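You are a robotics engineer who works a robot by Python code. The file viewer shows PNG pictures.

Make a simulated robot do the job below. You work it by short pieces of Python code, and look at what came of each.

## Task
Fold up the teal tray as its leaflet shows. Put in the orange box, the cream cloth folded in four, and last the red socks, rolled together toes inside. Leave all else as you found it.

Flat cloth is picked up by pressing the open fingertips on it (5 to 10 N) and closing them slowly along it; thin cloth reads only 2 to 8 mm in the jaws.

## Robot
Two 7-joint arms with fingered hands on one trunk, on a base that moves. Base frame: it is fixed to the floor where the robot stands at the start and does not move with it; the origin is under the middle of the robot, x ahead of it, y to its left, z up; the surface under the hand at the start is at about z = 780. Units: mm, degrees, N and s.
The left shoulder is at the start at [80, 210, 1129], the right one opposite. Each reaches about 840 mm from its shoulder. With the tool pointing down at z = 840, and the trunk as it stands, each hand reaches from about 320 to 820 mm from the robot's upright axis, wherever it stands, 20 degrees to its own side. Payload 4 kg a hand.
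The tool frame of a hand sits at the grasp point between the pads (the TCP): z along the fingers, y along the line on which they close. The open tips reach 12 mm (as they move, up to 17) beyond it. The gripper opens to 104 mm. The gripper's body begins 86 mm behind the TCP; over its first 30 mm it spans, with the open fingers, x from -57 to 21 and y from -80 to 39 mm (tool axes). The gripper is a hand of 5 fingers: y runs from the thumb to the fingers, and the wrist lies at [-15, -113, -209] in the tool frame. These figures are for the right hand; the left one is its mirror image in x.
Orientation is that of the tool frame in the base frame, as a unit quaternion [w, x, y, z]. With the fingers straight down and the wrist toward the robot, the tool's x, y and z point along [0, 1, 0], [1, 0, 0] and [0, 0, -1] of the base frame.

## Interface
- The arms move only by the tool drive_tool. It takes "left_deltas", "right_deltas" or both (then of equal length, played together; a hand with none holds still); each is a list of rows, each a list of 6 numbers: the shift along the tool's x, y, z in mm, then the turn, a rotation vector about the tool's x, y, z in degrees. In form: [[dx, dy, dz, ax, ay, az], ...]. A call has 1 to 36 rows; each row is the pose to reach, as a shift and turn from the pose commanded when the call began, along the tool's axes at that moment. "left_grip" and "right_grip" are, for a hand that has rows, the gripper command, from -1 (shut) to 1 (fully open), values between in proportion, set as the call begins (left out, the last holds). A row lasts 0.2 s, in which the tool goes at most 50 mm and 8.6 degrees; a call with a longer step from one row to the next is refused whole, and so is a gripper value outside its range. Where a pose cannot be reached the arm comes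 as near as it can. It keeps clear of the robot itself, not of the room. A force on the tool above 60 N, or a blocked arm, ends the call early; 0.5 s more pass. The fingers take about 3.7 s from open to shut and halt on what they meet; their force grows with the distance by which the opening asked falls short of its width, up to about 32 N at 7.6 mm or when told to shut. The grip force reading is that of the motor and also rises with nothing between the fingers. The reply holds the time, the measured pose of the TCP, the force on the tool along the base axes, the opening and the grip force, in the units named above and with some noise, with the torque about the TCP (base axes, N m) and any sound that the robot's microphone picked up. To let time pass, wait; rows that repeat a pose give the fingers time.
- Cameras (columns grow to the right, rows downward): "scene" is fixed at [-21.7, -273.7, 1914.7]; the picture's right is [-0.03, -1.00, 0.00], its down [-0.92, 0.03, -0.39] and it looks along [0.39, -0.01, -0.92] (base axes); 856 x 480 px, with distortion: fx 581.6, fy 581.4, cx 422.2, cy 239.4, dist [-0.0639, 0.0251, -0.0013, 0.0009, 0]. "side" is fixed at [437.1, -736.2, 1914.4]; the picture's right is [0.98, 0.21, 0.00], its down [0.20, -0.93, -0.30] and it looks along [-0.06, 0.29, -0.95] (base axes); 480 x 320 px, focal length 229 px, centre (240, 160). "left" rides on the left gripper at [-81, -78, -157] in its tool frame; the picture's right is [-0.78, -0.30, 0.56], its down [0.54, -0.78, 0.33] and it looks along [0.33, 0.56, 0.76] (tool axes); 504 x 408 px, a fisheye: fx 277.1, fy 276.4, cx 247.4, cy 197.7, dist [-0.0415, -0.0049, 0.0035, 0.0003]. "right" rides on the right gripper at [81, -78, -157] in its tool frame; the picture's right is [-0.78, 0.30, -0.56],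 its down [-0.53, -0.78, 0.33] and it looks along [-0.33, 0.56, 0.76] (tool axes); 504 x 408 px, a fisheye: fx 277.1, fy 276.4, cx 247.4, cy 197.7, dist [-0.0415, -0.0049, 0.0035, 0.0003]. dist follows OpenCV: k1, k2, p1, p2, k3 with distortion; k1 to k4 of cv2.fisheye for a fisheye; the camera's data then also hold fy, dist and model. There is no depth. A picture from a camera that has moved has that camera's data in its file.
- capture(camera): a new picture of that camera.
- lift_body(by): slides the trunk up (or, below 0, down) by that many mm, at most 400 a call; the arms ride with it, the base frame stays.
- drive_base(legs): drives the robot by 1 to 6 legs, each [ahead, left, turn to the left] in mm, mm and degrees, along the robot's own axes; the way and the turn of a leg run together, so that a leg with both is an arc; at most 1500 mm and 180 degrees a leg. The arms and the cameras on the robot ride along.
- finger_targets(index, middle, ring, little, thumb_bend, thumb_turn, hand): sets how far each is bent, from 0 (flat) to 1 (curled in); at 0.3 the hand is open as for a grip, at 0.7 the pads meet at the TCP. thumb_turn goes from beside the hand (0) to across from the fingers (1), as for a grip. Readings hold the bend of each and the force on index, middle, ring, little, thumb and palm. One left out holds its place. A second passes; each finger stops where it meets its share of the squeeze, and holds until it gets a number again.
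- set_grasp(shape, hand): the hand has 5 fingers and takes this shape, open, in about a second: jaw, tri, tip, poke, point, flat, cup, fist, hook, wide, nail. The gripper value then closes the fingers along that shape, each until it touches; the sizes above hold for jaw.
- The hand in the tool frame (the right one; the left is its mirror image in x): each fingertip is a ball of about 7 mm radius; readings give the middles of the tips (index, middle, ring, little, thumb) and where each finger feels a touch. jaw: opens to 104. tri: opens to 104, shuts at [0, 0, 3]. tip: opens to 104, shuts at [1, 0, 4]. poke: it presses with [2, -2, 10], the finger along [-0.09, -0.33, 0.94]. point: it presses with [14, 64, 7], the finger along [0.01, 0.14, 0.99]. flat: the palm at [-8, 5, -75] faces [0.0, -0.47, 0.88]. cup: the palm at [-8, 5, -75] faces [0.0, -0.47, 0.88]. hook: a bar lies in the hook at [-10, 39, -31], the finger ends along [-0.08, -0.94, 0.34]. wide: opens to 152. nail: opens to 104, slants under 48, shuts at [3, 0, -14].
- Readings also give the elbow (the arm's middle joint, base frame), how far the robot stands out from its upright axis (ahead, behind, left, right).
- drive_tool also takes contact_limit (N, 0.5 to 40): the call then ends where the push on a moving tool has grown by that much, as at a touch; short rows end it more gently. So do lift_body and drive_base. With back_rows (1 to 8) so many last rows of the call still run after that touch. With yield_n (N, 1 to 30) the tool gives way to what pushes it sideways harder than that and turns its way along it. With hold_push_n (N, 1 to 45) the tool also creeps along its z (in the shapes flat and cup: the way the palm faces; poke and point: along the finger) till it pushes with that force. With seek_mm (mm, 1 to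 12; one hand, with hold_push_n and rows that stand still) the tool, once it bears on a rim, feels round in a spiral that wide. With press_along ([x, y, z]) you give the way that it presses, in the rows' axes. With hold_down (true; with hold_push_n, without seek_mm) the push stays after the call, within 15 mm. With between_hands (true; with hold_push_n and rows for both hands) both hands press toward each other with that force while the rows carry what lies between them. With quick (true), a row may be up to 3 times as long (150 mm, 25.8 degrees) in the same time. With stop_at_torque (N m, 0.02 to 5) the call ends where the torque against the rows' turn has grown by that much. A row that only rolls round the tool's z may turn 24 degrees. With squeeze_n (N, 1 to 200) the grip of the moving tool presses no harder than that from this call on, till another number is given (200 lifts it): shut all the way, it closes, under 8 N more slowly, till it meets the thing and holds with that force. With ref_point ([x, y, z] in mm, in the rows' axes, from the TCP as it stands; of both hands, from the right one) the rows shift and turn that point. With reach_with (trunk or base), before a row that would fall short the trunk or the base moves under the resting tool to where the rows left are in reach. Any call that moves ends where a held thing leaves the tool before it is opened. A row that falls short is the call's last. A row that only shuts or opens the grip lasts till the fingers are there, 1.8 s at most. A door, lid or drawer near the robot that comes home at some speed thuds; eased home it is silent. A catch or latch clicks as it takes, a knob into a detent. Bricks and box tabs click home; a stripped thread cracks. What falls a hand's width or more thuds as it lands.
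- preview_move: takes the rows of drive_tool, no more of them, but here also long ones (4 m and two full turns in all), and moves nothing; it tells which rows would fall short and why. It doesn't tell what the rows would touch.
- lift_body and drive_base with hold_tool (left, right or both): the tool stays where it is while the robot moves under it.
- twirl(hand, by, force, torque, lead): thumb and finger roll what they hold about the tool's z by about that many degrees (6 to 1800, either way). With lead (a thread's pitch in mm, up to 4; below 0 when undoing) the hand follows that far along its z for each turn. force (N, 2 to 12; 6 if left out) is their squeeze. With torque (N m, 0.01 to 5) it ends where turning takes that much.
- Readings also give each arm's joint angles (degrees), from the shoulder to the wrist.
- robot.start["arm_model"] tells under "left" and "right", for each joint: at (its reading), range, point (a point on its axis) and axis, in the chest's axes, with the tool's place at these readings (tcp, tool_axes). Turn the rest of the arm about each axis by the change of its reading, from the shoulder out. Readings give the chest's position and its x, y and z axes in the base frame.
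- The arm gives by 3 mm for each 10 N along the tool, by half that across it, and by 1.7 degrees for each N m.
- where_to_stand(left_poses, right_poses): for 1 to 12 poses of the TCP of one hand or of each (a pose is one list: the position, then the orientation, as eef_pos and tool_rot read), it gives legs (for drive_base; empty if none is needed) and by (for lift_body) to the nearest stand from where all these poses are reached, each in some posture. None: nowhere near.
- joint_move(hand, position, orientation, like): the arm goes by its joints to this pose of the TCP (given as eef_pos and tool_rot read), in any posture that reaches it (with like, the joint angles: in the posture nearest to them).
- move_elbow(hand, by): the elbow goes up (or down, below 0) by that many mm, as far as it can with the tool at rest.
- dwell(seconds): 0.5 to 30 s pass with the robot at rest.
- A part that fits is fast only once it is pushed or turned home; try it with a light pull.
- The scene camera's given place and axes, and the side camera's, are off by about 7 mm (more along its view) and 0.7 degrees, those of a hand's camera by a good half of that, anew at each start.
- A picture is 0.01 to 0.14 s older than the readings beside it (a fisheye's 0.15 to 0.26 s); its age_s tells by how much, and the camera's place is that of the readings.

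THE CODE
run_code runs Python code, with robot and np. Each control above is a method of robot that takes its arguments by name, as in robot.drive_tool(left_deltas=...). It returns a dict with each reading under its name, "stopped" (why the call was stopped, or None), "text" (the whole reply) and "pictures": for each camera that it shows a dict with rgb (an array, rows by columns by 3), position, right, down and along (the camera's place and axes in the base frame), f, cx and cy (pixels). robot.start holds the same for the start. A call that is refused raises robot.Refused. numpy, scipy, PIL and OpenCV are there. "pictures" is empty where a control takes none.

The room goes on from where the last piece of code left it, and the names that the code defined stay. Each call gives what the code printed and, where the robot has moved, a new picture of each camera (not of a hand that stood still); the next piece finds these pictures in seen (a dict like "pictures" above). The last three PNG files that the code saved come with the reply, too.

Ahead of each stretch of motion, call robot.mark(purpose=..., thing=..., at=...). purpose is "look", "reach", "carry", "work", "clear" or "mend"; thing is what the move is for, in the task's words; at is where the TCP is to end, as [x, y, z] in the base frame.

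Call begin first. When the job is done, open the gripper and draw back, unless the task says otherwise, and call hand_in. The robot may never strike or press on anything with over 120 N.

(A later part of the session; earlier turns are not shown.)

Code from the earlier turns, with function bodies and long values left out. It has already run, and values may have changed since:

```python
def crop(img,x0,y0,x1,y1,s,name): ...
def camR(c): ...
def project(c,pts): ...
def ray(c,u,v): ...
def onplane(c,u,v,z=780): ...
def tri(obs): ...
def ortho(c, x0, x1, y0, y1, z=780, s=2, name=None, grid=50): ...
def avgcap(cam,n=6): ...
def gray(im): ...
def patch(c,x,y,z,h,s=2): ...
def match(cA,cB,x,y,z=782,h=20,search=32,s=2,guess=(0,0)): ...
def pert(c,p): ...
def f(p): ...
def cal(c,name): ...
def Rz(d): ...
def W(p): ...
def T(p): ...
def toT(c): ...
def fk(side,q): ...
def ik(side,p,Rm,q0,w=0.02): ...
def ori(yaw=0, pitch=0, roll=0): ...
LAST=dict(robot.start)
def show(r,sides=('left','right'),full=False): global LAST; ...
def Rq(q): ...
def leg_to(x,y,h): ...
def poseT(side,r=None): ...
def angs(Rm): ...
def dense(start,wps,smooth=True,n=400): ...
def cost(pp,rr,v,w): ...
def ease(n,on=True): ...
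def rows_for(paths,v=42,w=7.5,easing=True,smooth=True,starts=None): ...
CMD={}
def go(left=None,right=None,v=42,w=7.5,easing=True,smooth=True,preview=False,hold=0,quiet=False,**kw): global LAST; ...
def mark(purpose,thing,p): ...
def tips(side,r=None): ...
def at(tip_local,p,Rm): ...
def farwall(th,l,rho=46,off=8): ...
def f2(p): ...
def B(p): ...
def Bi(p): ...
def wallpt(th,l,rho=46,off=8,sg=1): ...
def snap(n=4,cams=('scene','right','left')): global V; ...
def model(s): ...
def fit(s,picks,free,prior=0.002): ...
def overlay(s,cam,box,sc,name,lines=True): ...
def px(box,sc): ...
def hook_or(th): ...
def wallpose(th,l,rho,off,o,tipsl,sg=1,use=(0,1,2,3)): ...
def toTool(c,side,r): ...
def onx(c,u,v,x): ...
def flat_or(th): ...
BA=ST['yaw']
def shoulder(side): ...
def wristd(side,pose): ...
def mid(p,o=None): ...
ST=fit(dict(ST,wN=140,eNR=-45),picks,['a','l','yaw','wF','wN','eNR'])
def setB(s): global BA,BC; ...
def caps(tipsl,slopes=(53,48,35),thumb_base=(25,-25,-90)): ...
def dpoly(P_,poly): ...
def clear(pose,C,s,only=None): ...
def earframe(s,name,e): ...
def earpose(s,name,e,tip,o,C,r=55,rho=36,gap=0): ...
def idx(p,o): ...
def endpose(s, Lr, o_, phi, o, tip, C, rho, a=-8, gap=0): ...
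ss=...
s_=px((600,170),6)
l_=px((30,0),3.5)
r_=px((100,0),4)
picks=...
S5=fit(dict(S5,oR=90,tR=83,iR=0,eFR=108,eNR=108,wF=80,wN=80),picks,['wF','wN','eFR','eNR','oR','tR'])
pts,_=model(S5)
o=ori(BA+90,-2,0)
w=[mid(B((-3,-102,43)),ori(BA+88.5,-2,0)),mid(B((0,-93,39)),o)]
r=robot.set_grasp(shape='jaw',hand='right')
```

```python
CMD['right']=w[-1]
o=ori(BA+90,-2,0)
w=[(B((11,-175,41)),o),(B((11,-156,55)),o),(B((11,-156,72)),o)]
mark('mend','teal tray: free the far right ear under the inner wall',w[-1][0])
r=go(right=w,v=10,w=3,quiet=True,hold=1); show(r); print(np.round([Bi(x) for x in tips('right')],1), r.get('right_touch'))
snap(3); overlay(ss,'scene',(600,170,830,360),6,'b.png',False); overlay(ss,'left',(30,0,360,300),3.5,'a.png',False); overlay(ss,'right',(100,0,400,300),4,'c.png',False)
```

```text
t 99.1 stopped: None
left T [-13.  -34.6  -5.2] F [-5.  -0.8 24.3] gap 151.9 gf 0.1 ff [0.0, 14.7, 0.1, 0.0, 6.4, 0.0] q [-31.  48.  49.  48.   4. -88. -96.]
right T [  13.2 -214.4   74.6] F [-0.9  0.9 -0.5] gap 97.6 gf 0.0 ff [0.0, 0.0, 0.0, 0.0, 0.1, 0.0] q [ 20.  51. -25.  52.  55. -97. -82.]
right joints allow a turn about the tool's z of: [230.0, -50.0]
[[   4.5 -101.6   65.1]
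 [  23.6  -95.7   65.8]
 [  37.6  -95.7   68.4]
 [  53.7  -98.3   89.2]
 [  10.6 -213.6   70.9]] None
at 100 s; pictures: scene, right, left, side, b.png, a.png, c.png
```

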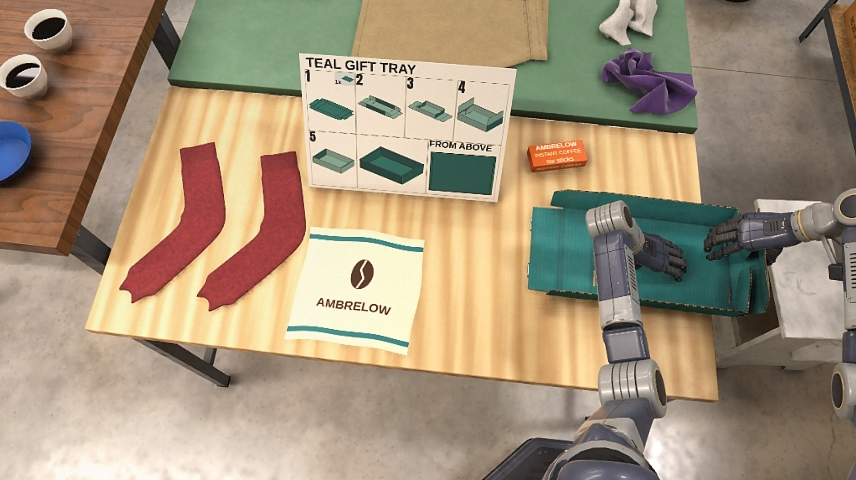

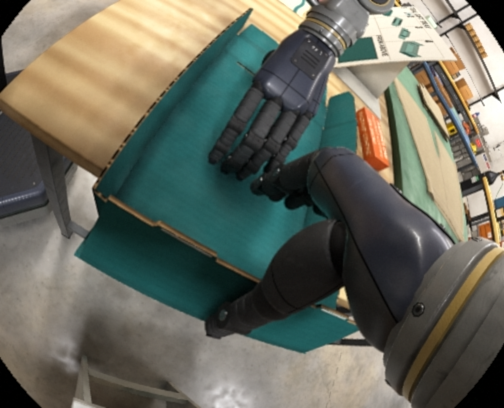

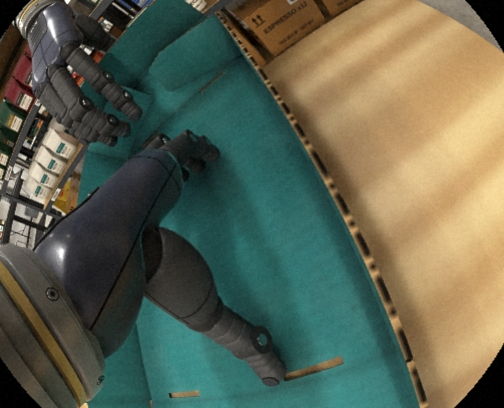

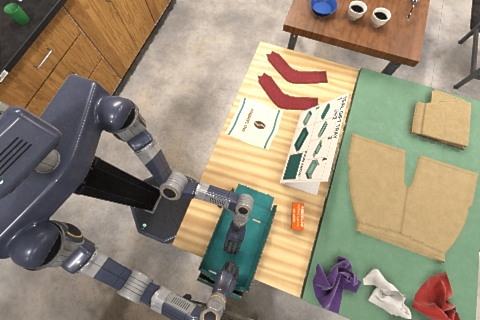

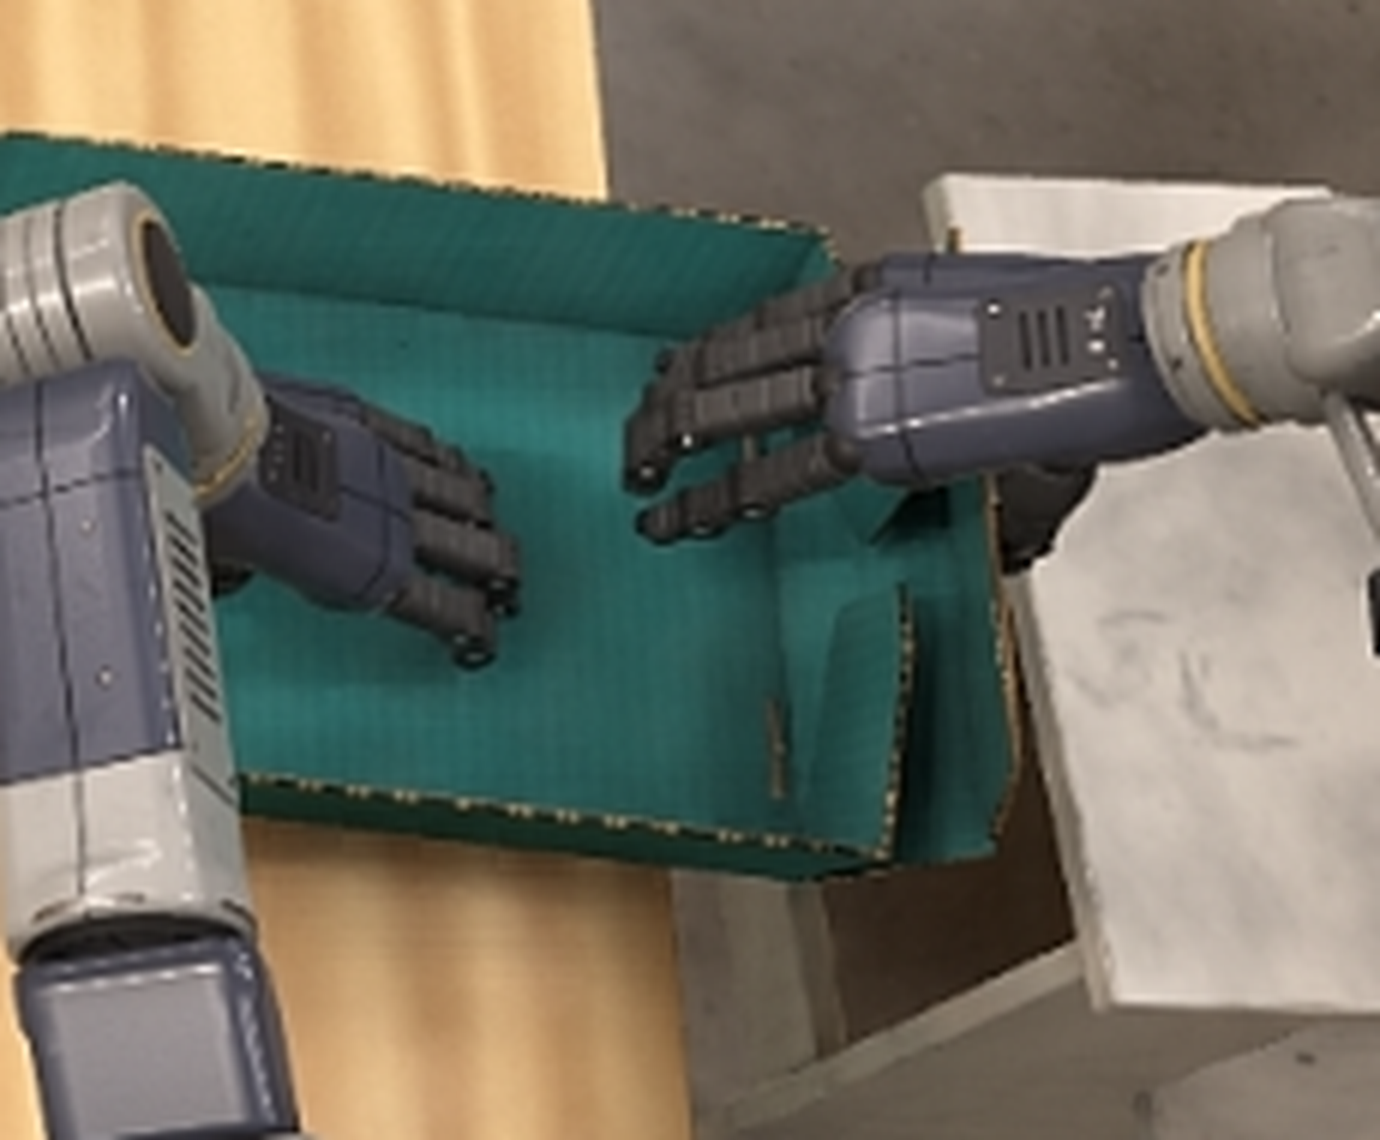

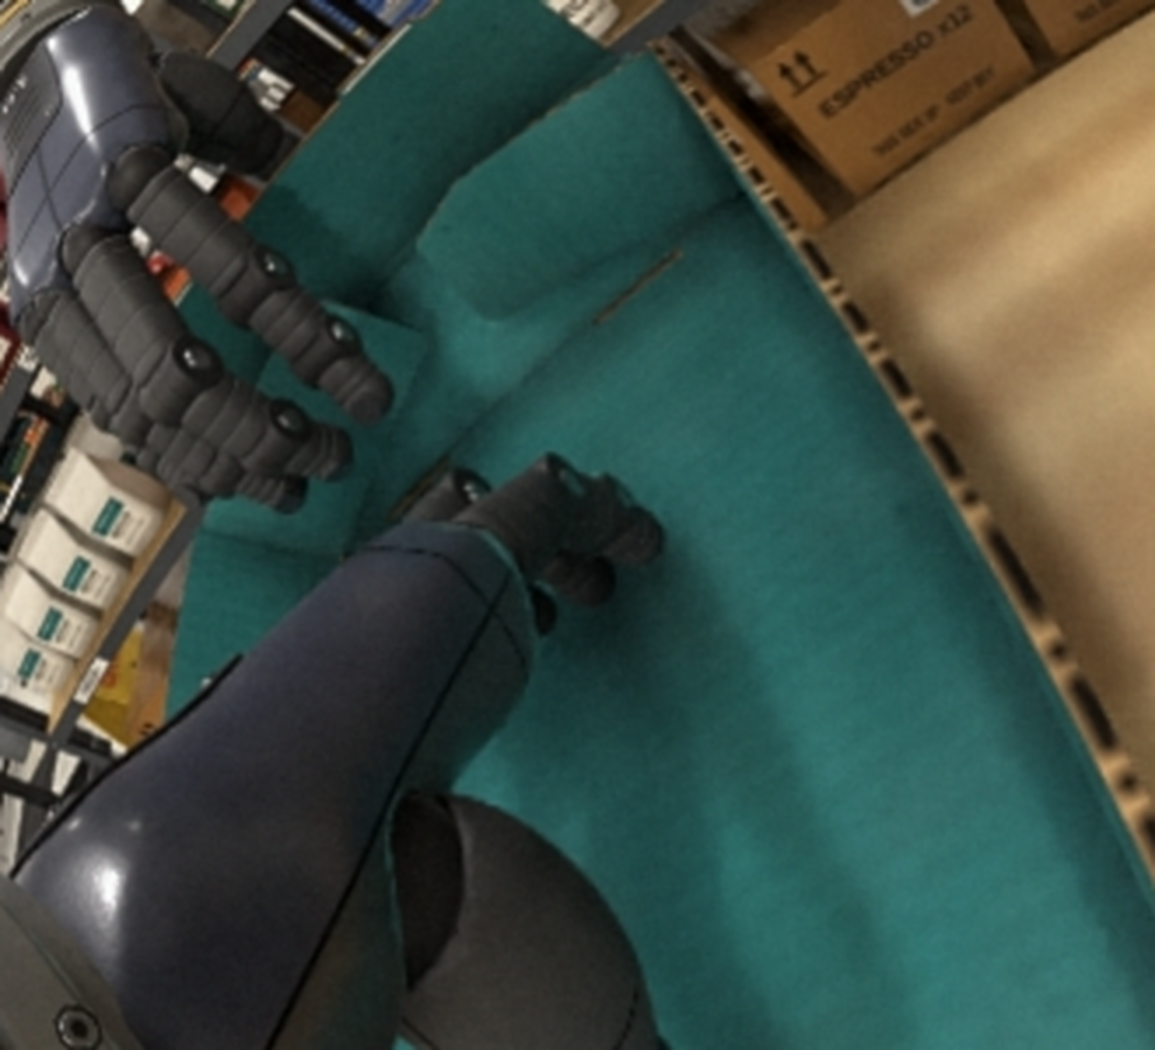

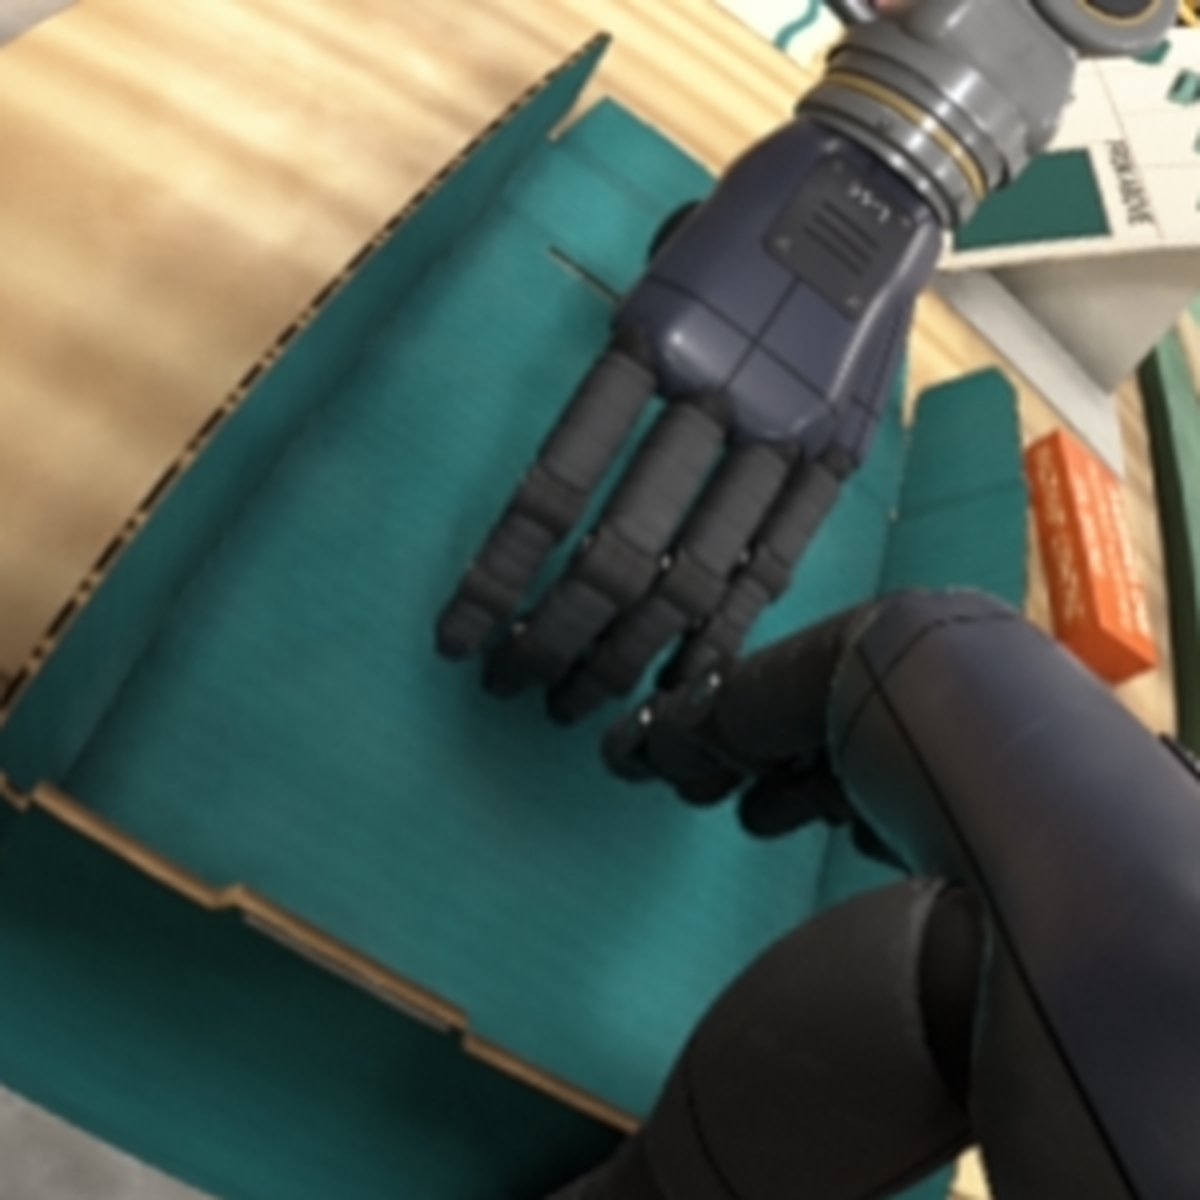

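```python
snap(4); overlay(ST,'scene',(500,170,830,400),4.2,'b.png',False); overlay(ST,'right',(0,0,504,408),2.4,'c.png',False); overlay(ST,'left',(30,0,504,408),2.4,'a.png',False)
```

```text
at 103 s; pictures: b.png, c.png, a.png
```

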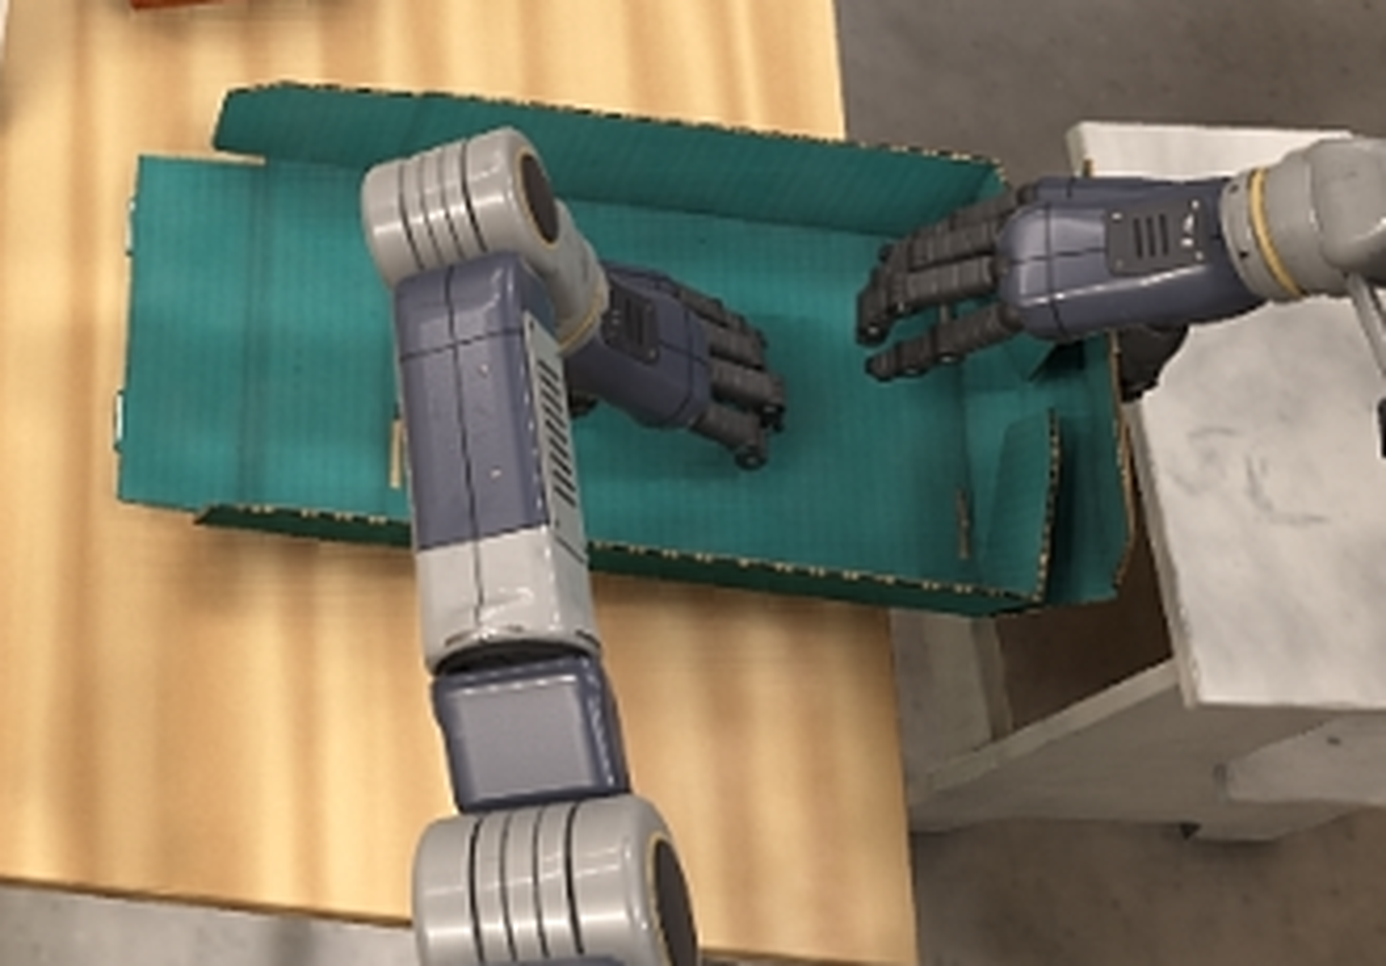

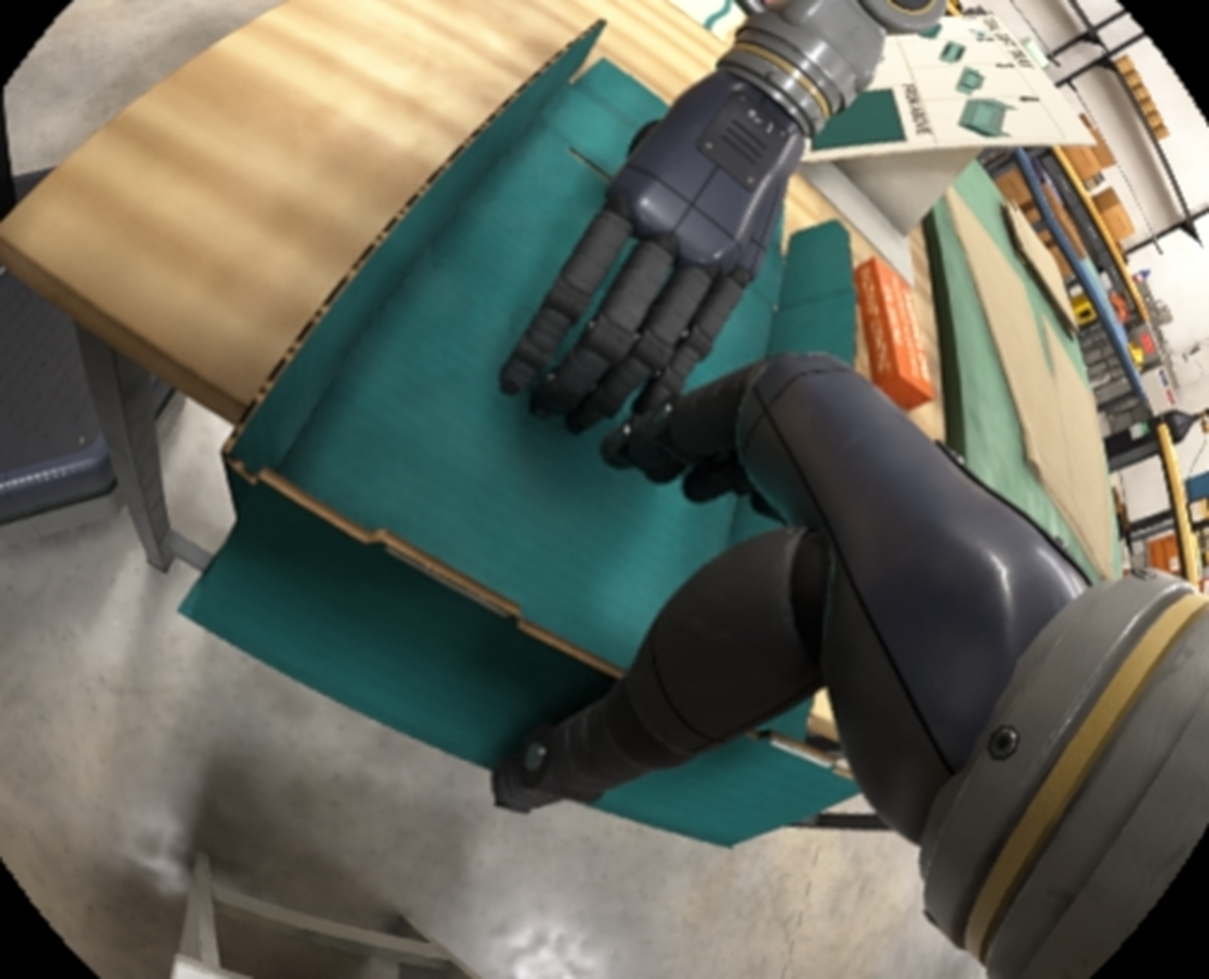

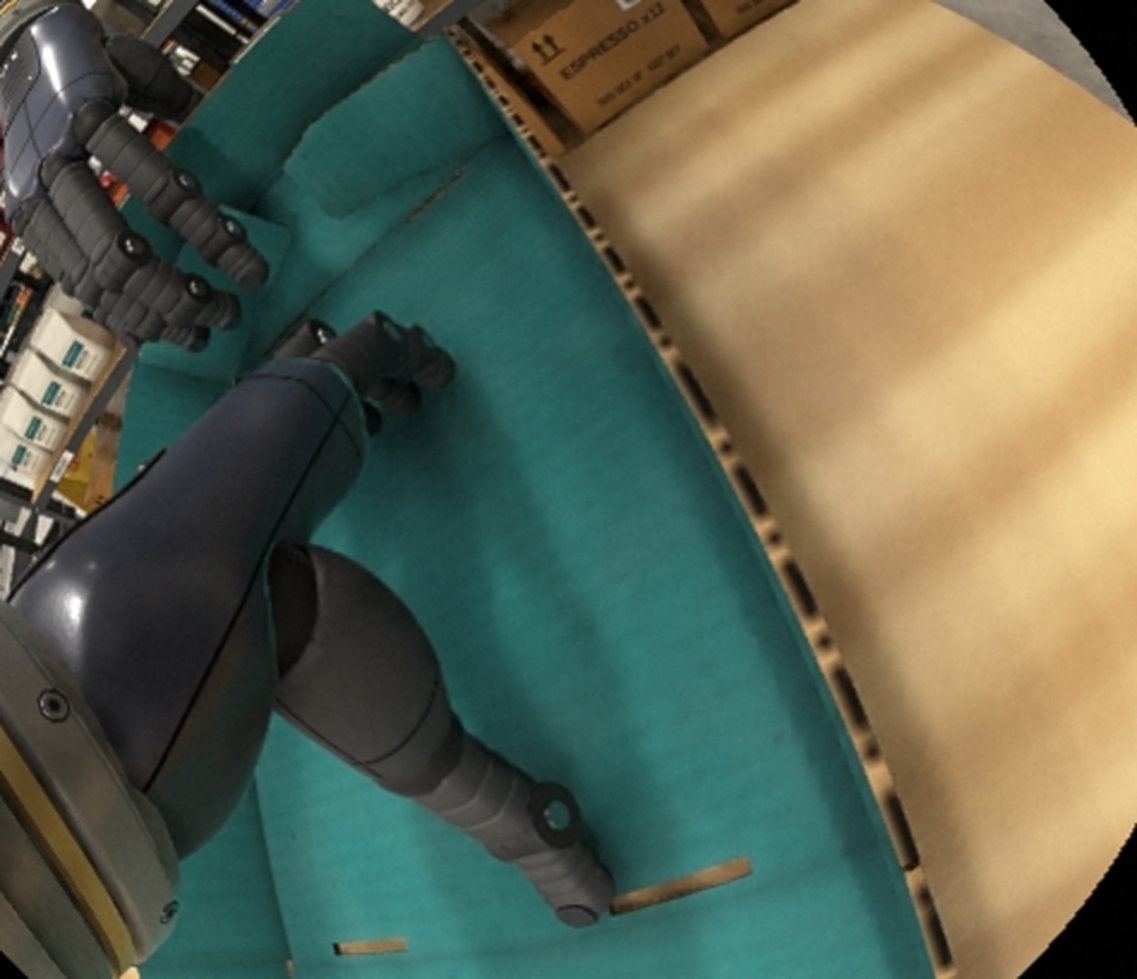

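```python
s_=px((500,170),4.2); l_=px((30,0),2.4); r_=px((0,0),2.4)
picks=[('scene','iFL',s_(140,155)),('scene','iNL',s_(117,498)),('scene','sNL',s_(397,454)),('scene','sNR',s_(964,523)),('scene','eFL4',s_(283,84)),('scene','wFR',s_(997,162)),('scene','wNR',s_(1040,598)),('scene','oNR',s_(1114,598)),('scene','iFR',s_(1088,160)),('scene','eNR3',s_(1052,410)),('scene','eFR2',s_(1030,380)),
('left','sNLo',l_(750,865)),('left','sNLi',l_(612,908)),('left','sFLi',l_(406,945)),('left','sFLo',l_(335,949)),('left','sNRo',l_(464,173)),('left','sNRi',l_(408,220)),('left','wNR',l_(452,30)),('left','eNR3',l_(286,167)),
('right','oNR',r_(180,609)),('right','oFR',r_(732,847)),('right','iNR',r_(262,474)),('right','wNR',r_(230,450)),('right','iNL',r_(603,60))]
ST=fit(dict(S5,l=-84,yaw=0,oR=45,tR=55,iR=3,eFR=80,eNR=80,wF=80,wN=80),picks,['a','l','yaw','wF','wN','eFR','eNR','oR','tR'])
setB(ST); pts,_=model(ST); print({k:np.round(Bi(pts[k]),1) for k in('oNR','tNR','iNR','eNR4','eFR4')}); print(np.round([Bi(x) for x in tips('right')],1)); print(np.round([Bi(x) for x in tips('left')],1))
```

```text
{'a': 18.1, 'l': -84.6, 'yaw': -1.1, 'wF': 74.7, 'wN': 81.1, 'eFR': 76.4, 'eNR': 80.3, 'oR': 51.5, 'tR': 58.1} res [1.  0.7 0.9 1.9 1.7 0.4 1.1 0.9 0.6 0.5 0.7 1.  0.8 0.6 0.1 1.8 1.4 2.5
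 0.5 0.5 0.4 0.4 1.  2.8]
{'oNR': array([-102.5, -187.4,   50. ]), 'tNR': array([ -98.5, -185.2,   56.2]), 'iNR': array([ -95.5, -161.8,  112.5]), 'eNR4': array([ -39. , -157.3,   66.4]), 'eFR4': array([  47.9, -162.2,   72.7])}
[[  -7.   -76.3   65.1]
 [  12.2  -71.    65.8]
 [  26.2  -71.4   68.4]
 [  42.2  -74.5   89.2]
 [  -4.3 -188.5   70.9]]
[[-36.  -33.4   9. ]
 [-20.5 -33.8   7.8]
 [ -2.5 -32.   11. ]
 [ 14.8 -26.1  33. ]
 [-34.6 135.1   6.9]]
at 103 s; pictures: none, as the robot has not moved
```

```python
p0,o0=poseT('right'); CMD.pop('right',None)
oA=ori(BA+80,8,-4)
tgt=mid(B((-6,-196,128)),oA)
w=[(p0+[0,-6,40],o0),(p0+[-3,-35,68],ori(BA+87,0,-1)),(p0+[-12,-105,64],ori(BA+83,4,-3)),tgt]
print(Bi(tgt[0]),[round(wristd('right',x)) for x in w])
mark('reach','teal tray, right inner wall',tgt[0])
r=go(right=w,v=32)
r=robot.set_grasp(shape='flat',hand='right'); show(r,('right',)); FLAT=np.array(r['right_fingertips']); print(FLAT)
oB=ori(BA+84,13,-1)
w=[mid(B((-6,-188,106)),oA),mid(B((-6,-174,98)),ori(BA+81,10,-3)),mid(B((-6,-151,96)),ori(BA+83,12,-2)),mid(B((-6,-136,93)),oB),mid(B((-6,-125,92)),oB),mid(B((-6,-119,89.5)),oB)]
print([round(wristd('right',x)) for x in w])
mark('work','teal tray, right inner wall',w[-1][0])
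r=go(right=w,v=13,w=5,quiet=True); show(r); print(np.round([Bi(x) for x in tips('right')],1), r.get('right_touch'))
snap(2); overlay(ss,'scene',(610,170,840,360),6,'b.png',False); overlay(ss,'left',(30,0,360,300),3.5,'a.png',False); overlay(ss,'right',(100,0,400,300),4,'c.png',False)
```

```text
[ -31.65430886 -294.05614953   93.78468213] [516, 511, 515, 530]
t 105.8 stopped: None
right T [ -19.  -378.4   95.7] F [-1.4  0.1  0.6] gap 97.6 gf 0.1 ff [0.0, 0.1, 0.1, 0.1, 0.0, 0.0] q [  40.   52.  -18.   50.   60. -105.  -96.]
right joints allow a turn about the tool's z of: [280.0, -80.0]
t 106.7 stopped: None
right T [ -18.8 -378.5   96. ] F [-1.4  0.4  0.6] gap 0.0 gf 0.1 ff [0.1, 0.0, 0.0, 0.0, 0.1, 0.0] q [  40.   52.  -18.   50.   60. -105.  -96.]
[[ 10.7  91.3 -18.2]
 [-11.7 103.6 -17. ]
 [-31.7  93.4 -20.2]
 [-53.7  70.8 -29.6]
 [ 48.2  52.  -45. ]]
[528, 535, 540, 544, 540, 538]
t 109.2 stopped: None
left T [-13.4 -34.7  -4.9] F [-3.7 -2.6 22.8] gap 151.9 gf 0.0 ff [0.0, 13.4, 0.1, 0.1, 6.2, 0.0] q [-31.  48.  49.  48.   4. -88. -96.]
right T [ -13.4 -298.9   52. ] F [ 1.3 -0.5 -0.4] gap 0.0 gf 0.0 ff [0.0, 1.0, 0.1, 0.0, 0.0, 0.1] q [  33.   47.  -18.   46.   63. -100.  -97.]
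right joints allow a turn about the tool's z of: [270.0, -50.0]
[[ -30.5 -129.3   90.1]
 [  -5.7 -117.9   91.8]
 [  15.4 -129.5   95. ]
 [  34.1 -156.8   99.5]
 [ -62.8 -166.9  106.2]] [None, [-10.4, 106.3, -14.1], None, None, None]
at 109 s; pictures: scene, right, side, b.png, a.png, c.png
```

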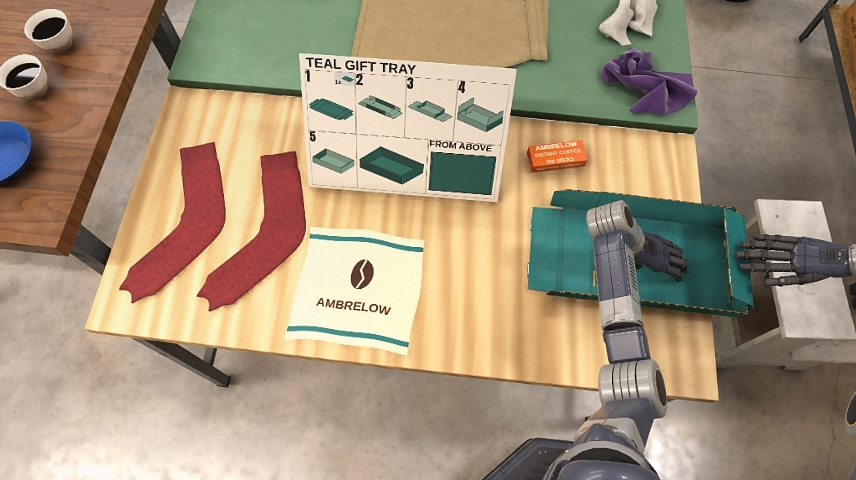

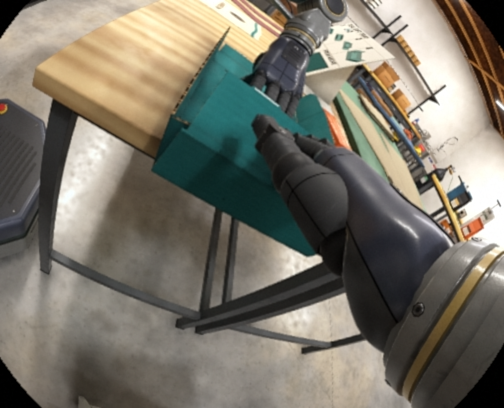

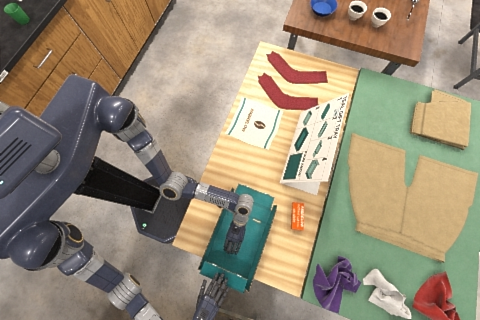

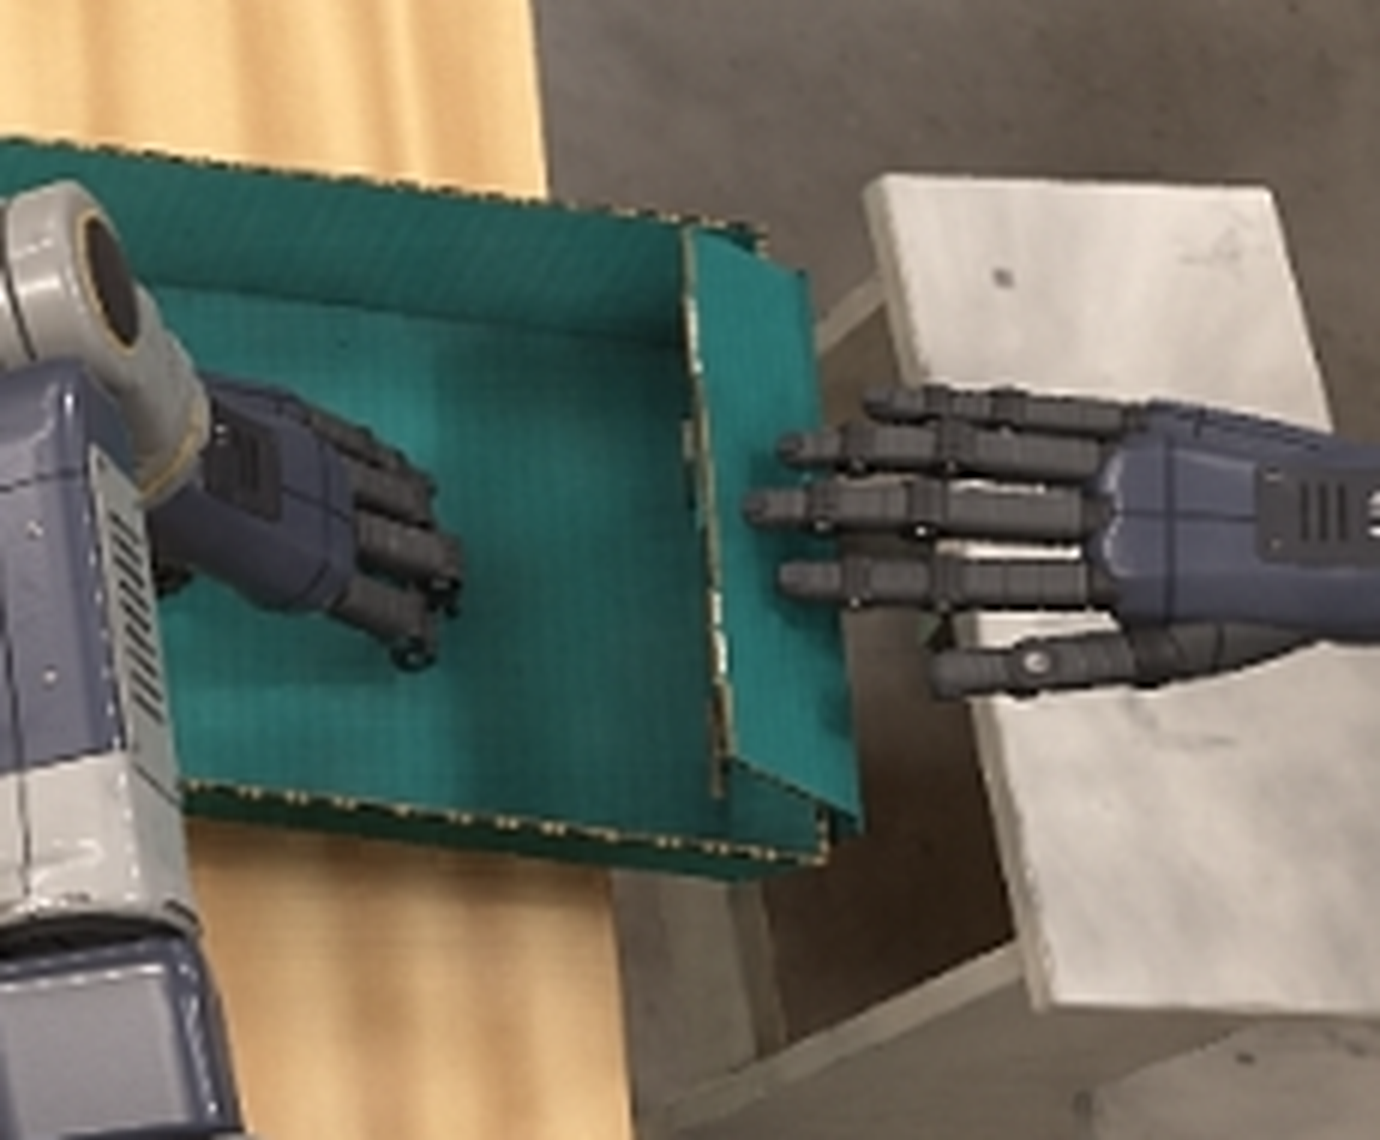

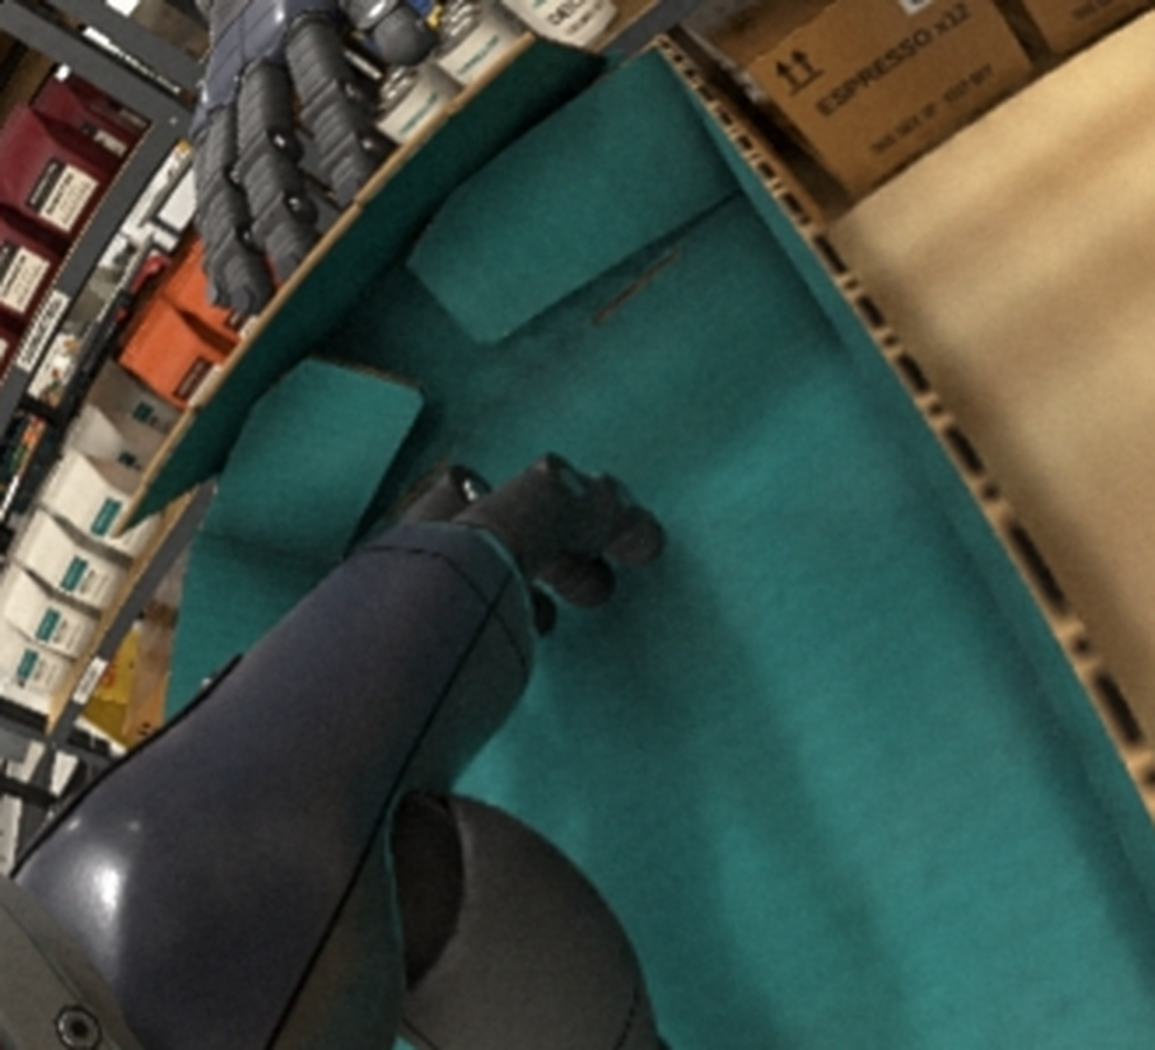

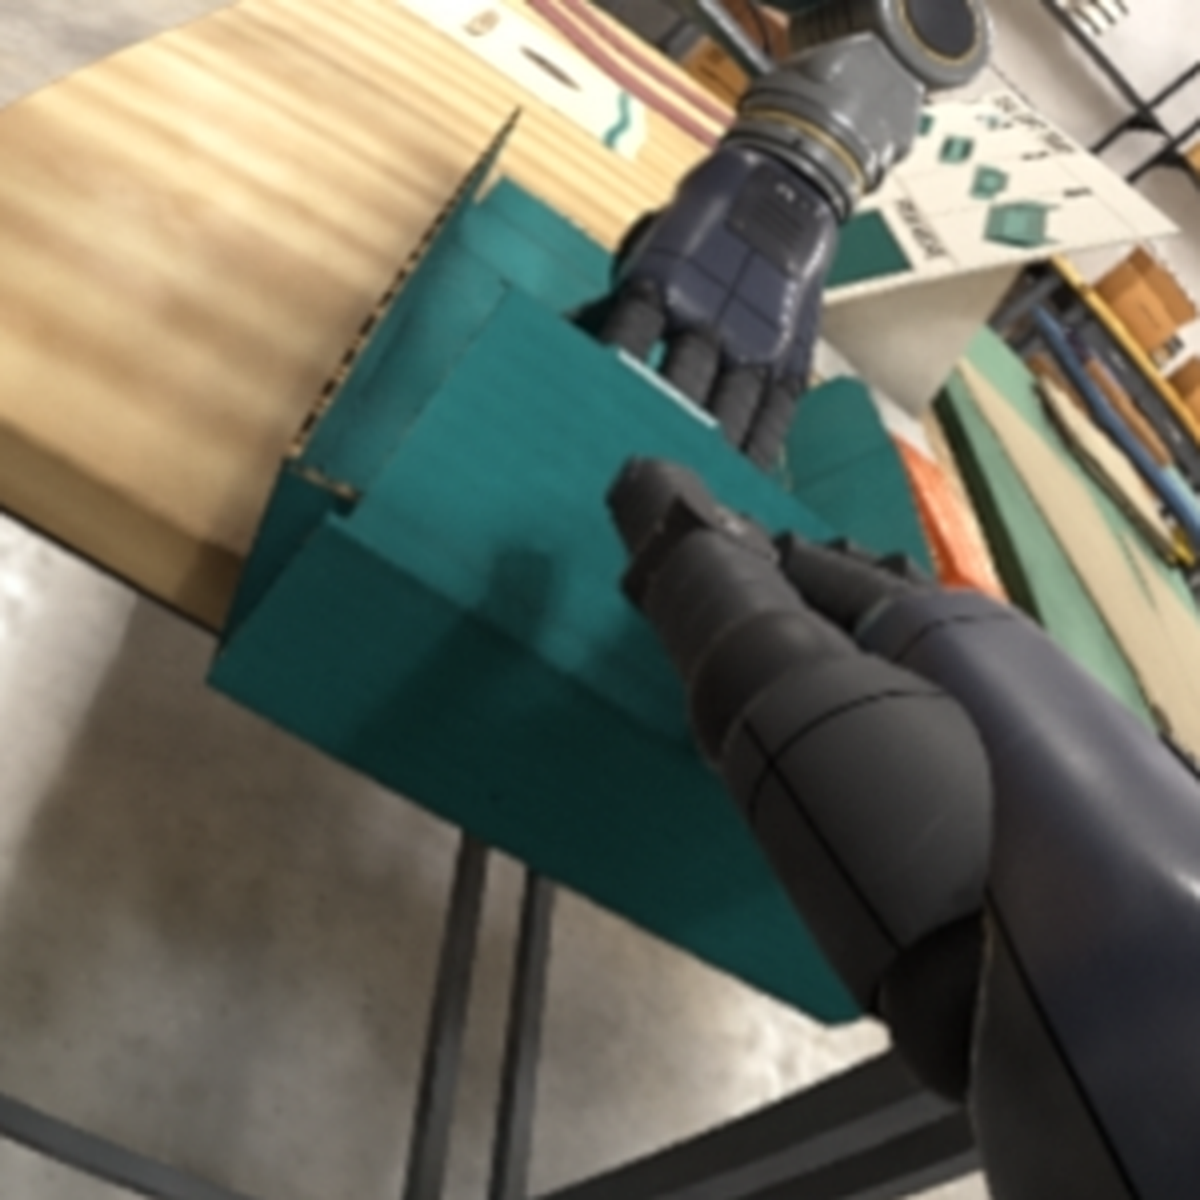

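```python
import inspect
snap(4)
s0=dict(ST,oR=79,tR=36,iR=37,eFR=92,eNR=92)
bs=(610,170,840,360); bl=(30,0,360,300); br=(100,0,400,300)
overlay(s0,'scene',bs,6,'s.png'); overlay(s0,'left',bl,3.5,'l.png'); overlay(s0,'right',br,4,'r.png')
show(LAST)
```

```text
t 109.2 stopped: None
left T [-13.4 -34.7  -4.9] F [-3.7 -2.6 22.8] gap 151.9 gf 0.0 ff [0.0, 13.4, 0.1, 0.1, 6.2, 0.0] q [-31.  48.  49.  48.   4. -88. -96.]
right T [ -13.4 -298.9   52. ] F [ 1.3 -0.5 -0.4] gap 0.0 gf 0.0 ff [0.0, 1.0, 0.1, 0.0, 0.0, 0.1] q [  33.   47.  -18.   46.   63. -100.  -97.]
right joints allow a turn about the tool's z of: [270.0, -50.0]
at 109 s; pictures: s.png, l.png, r.png
```

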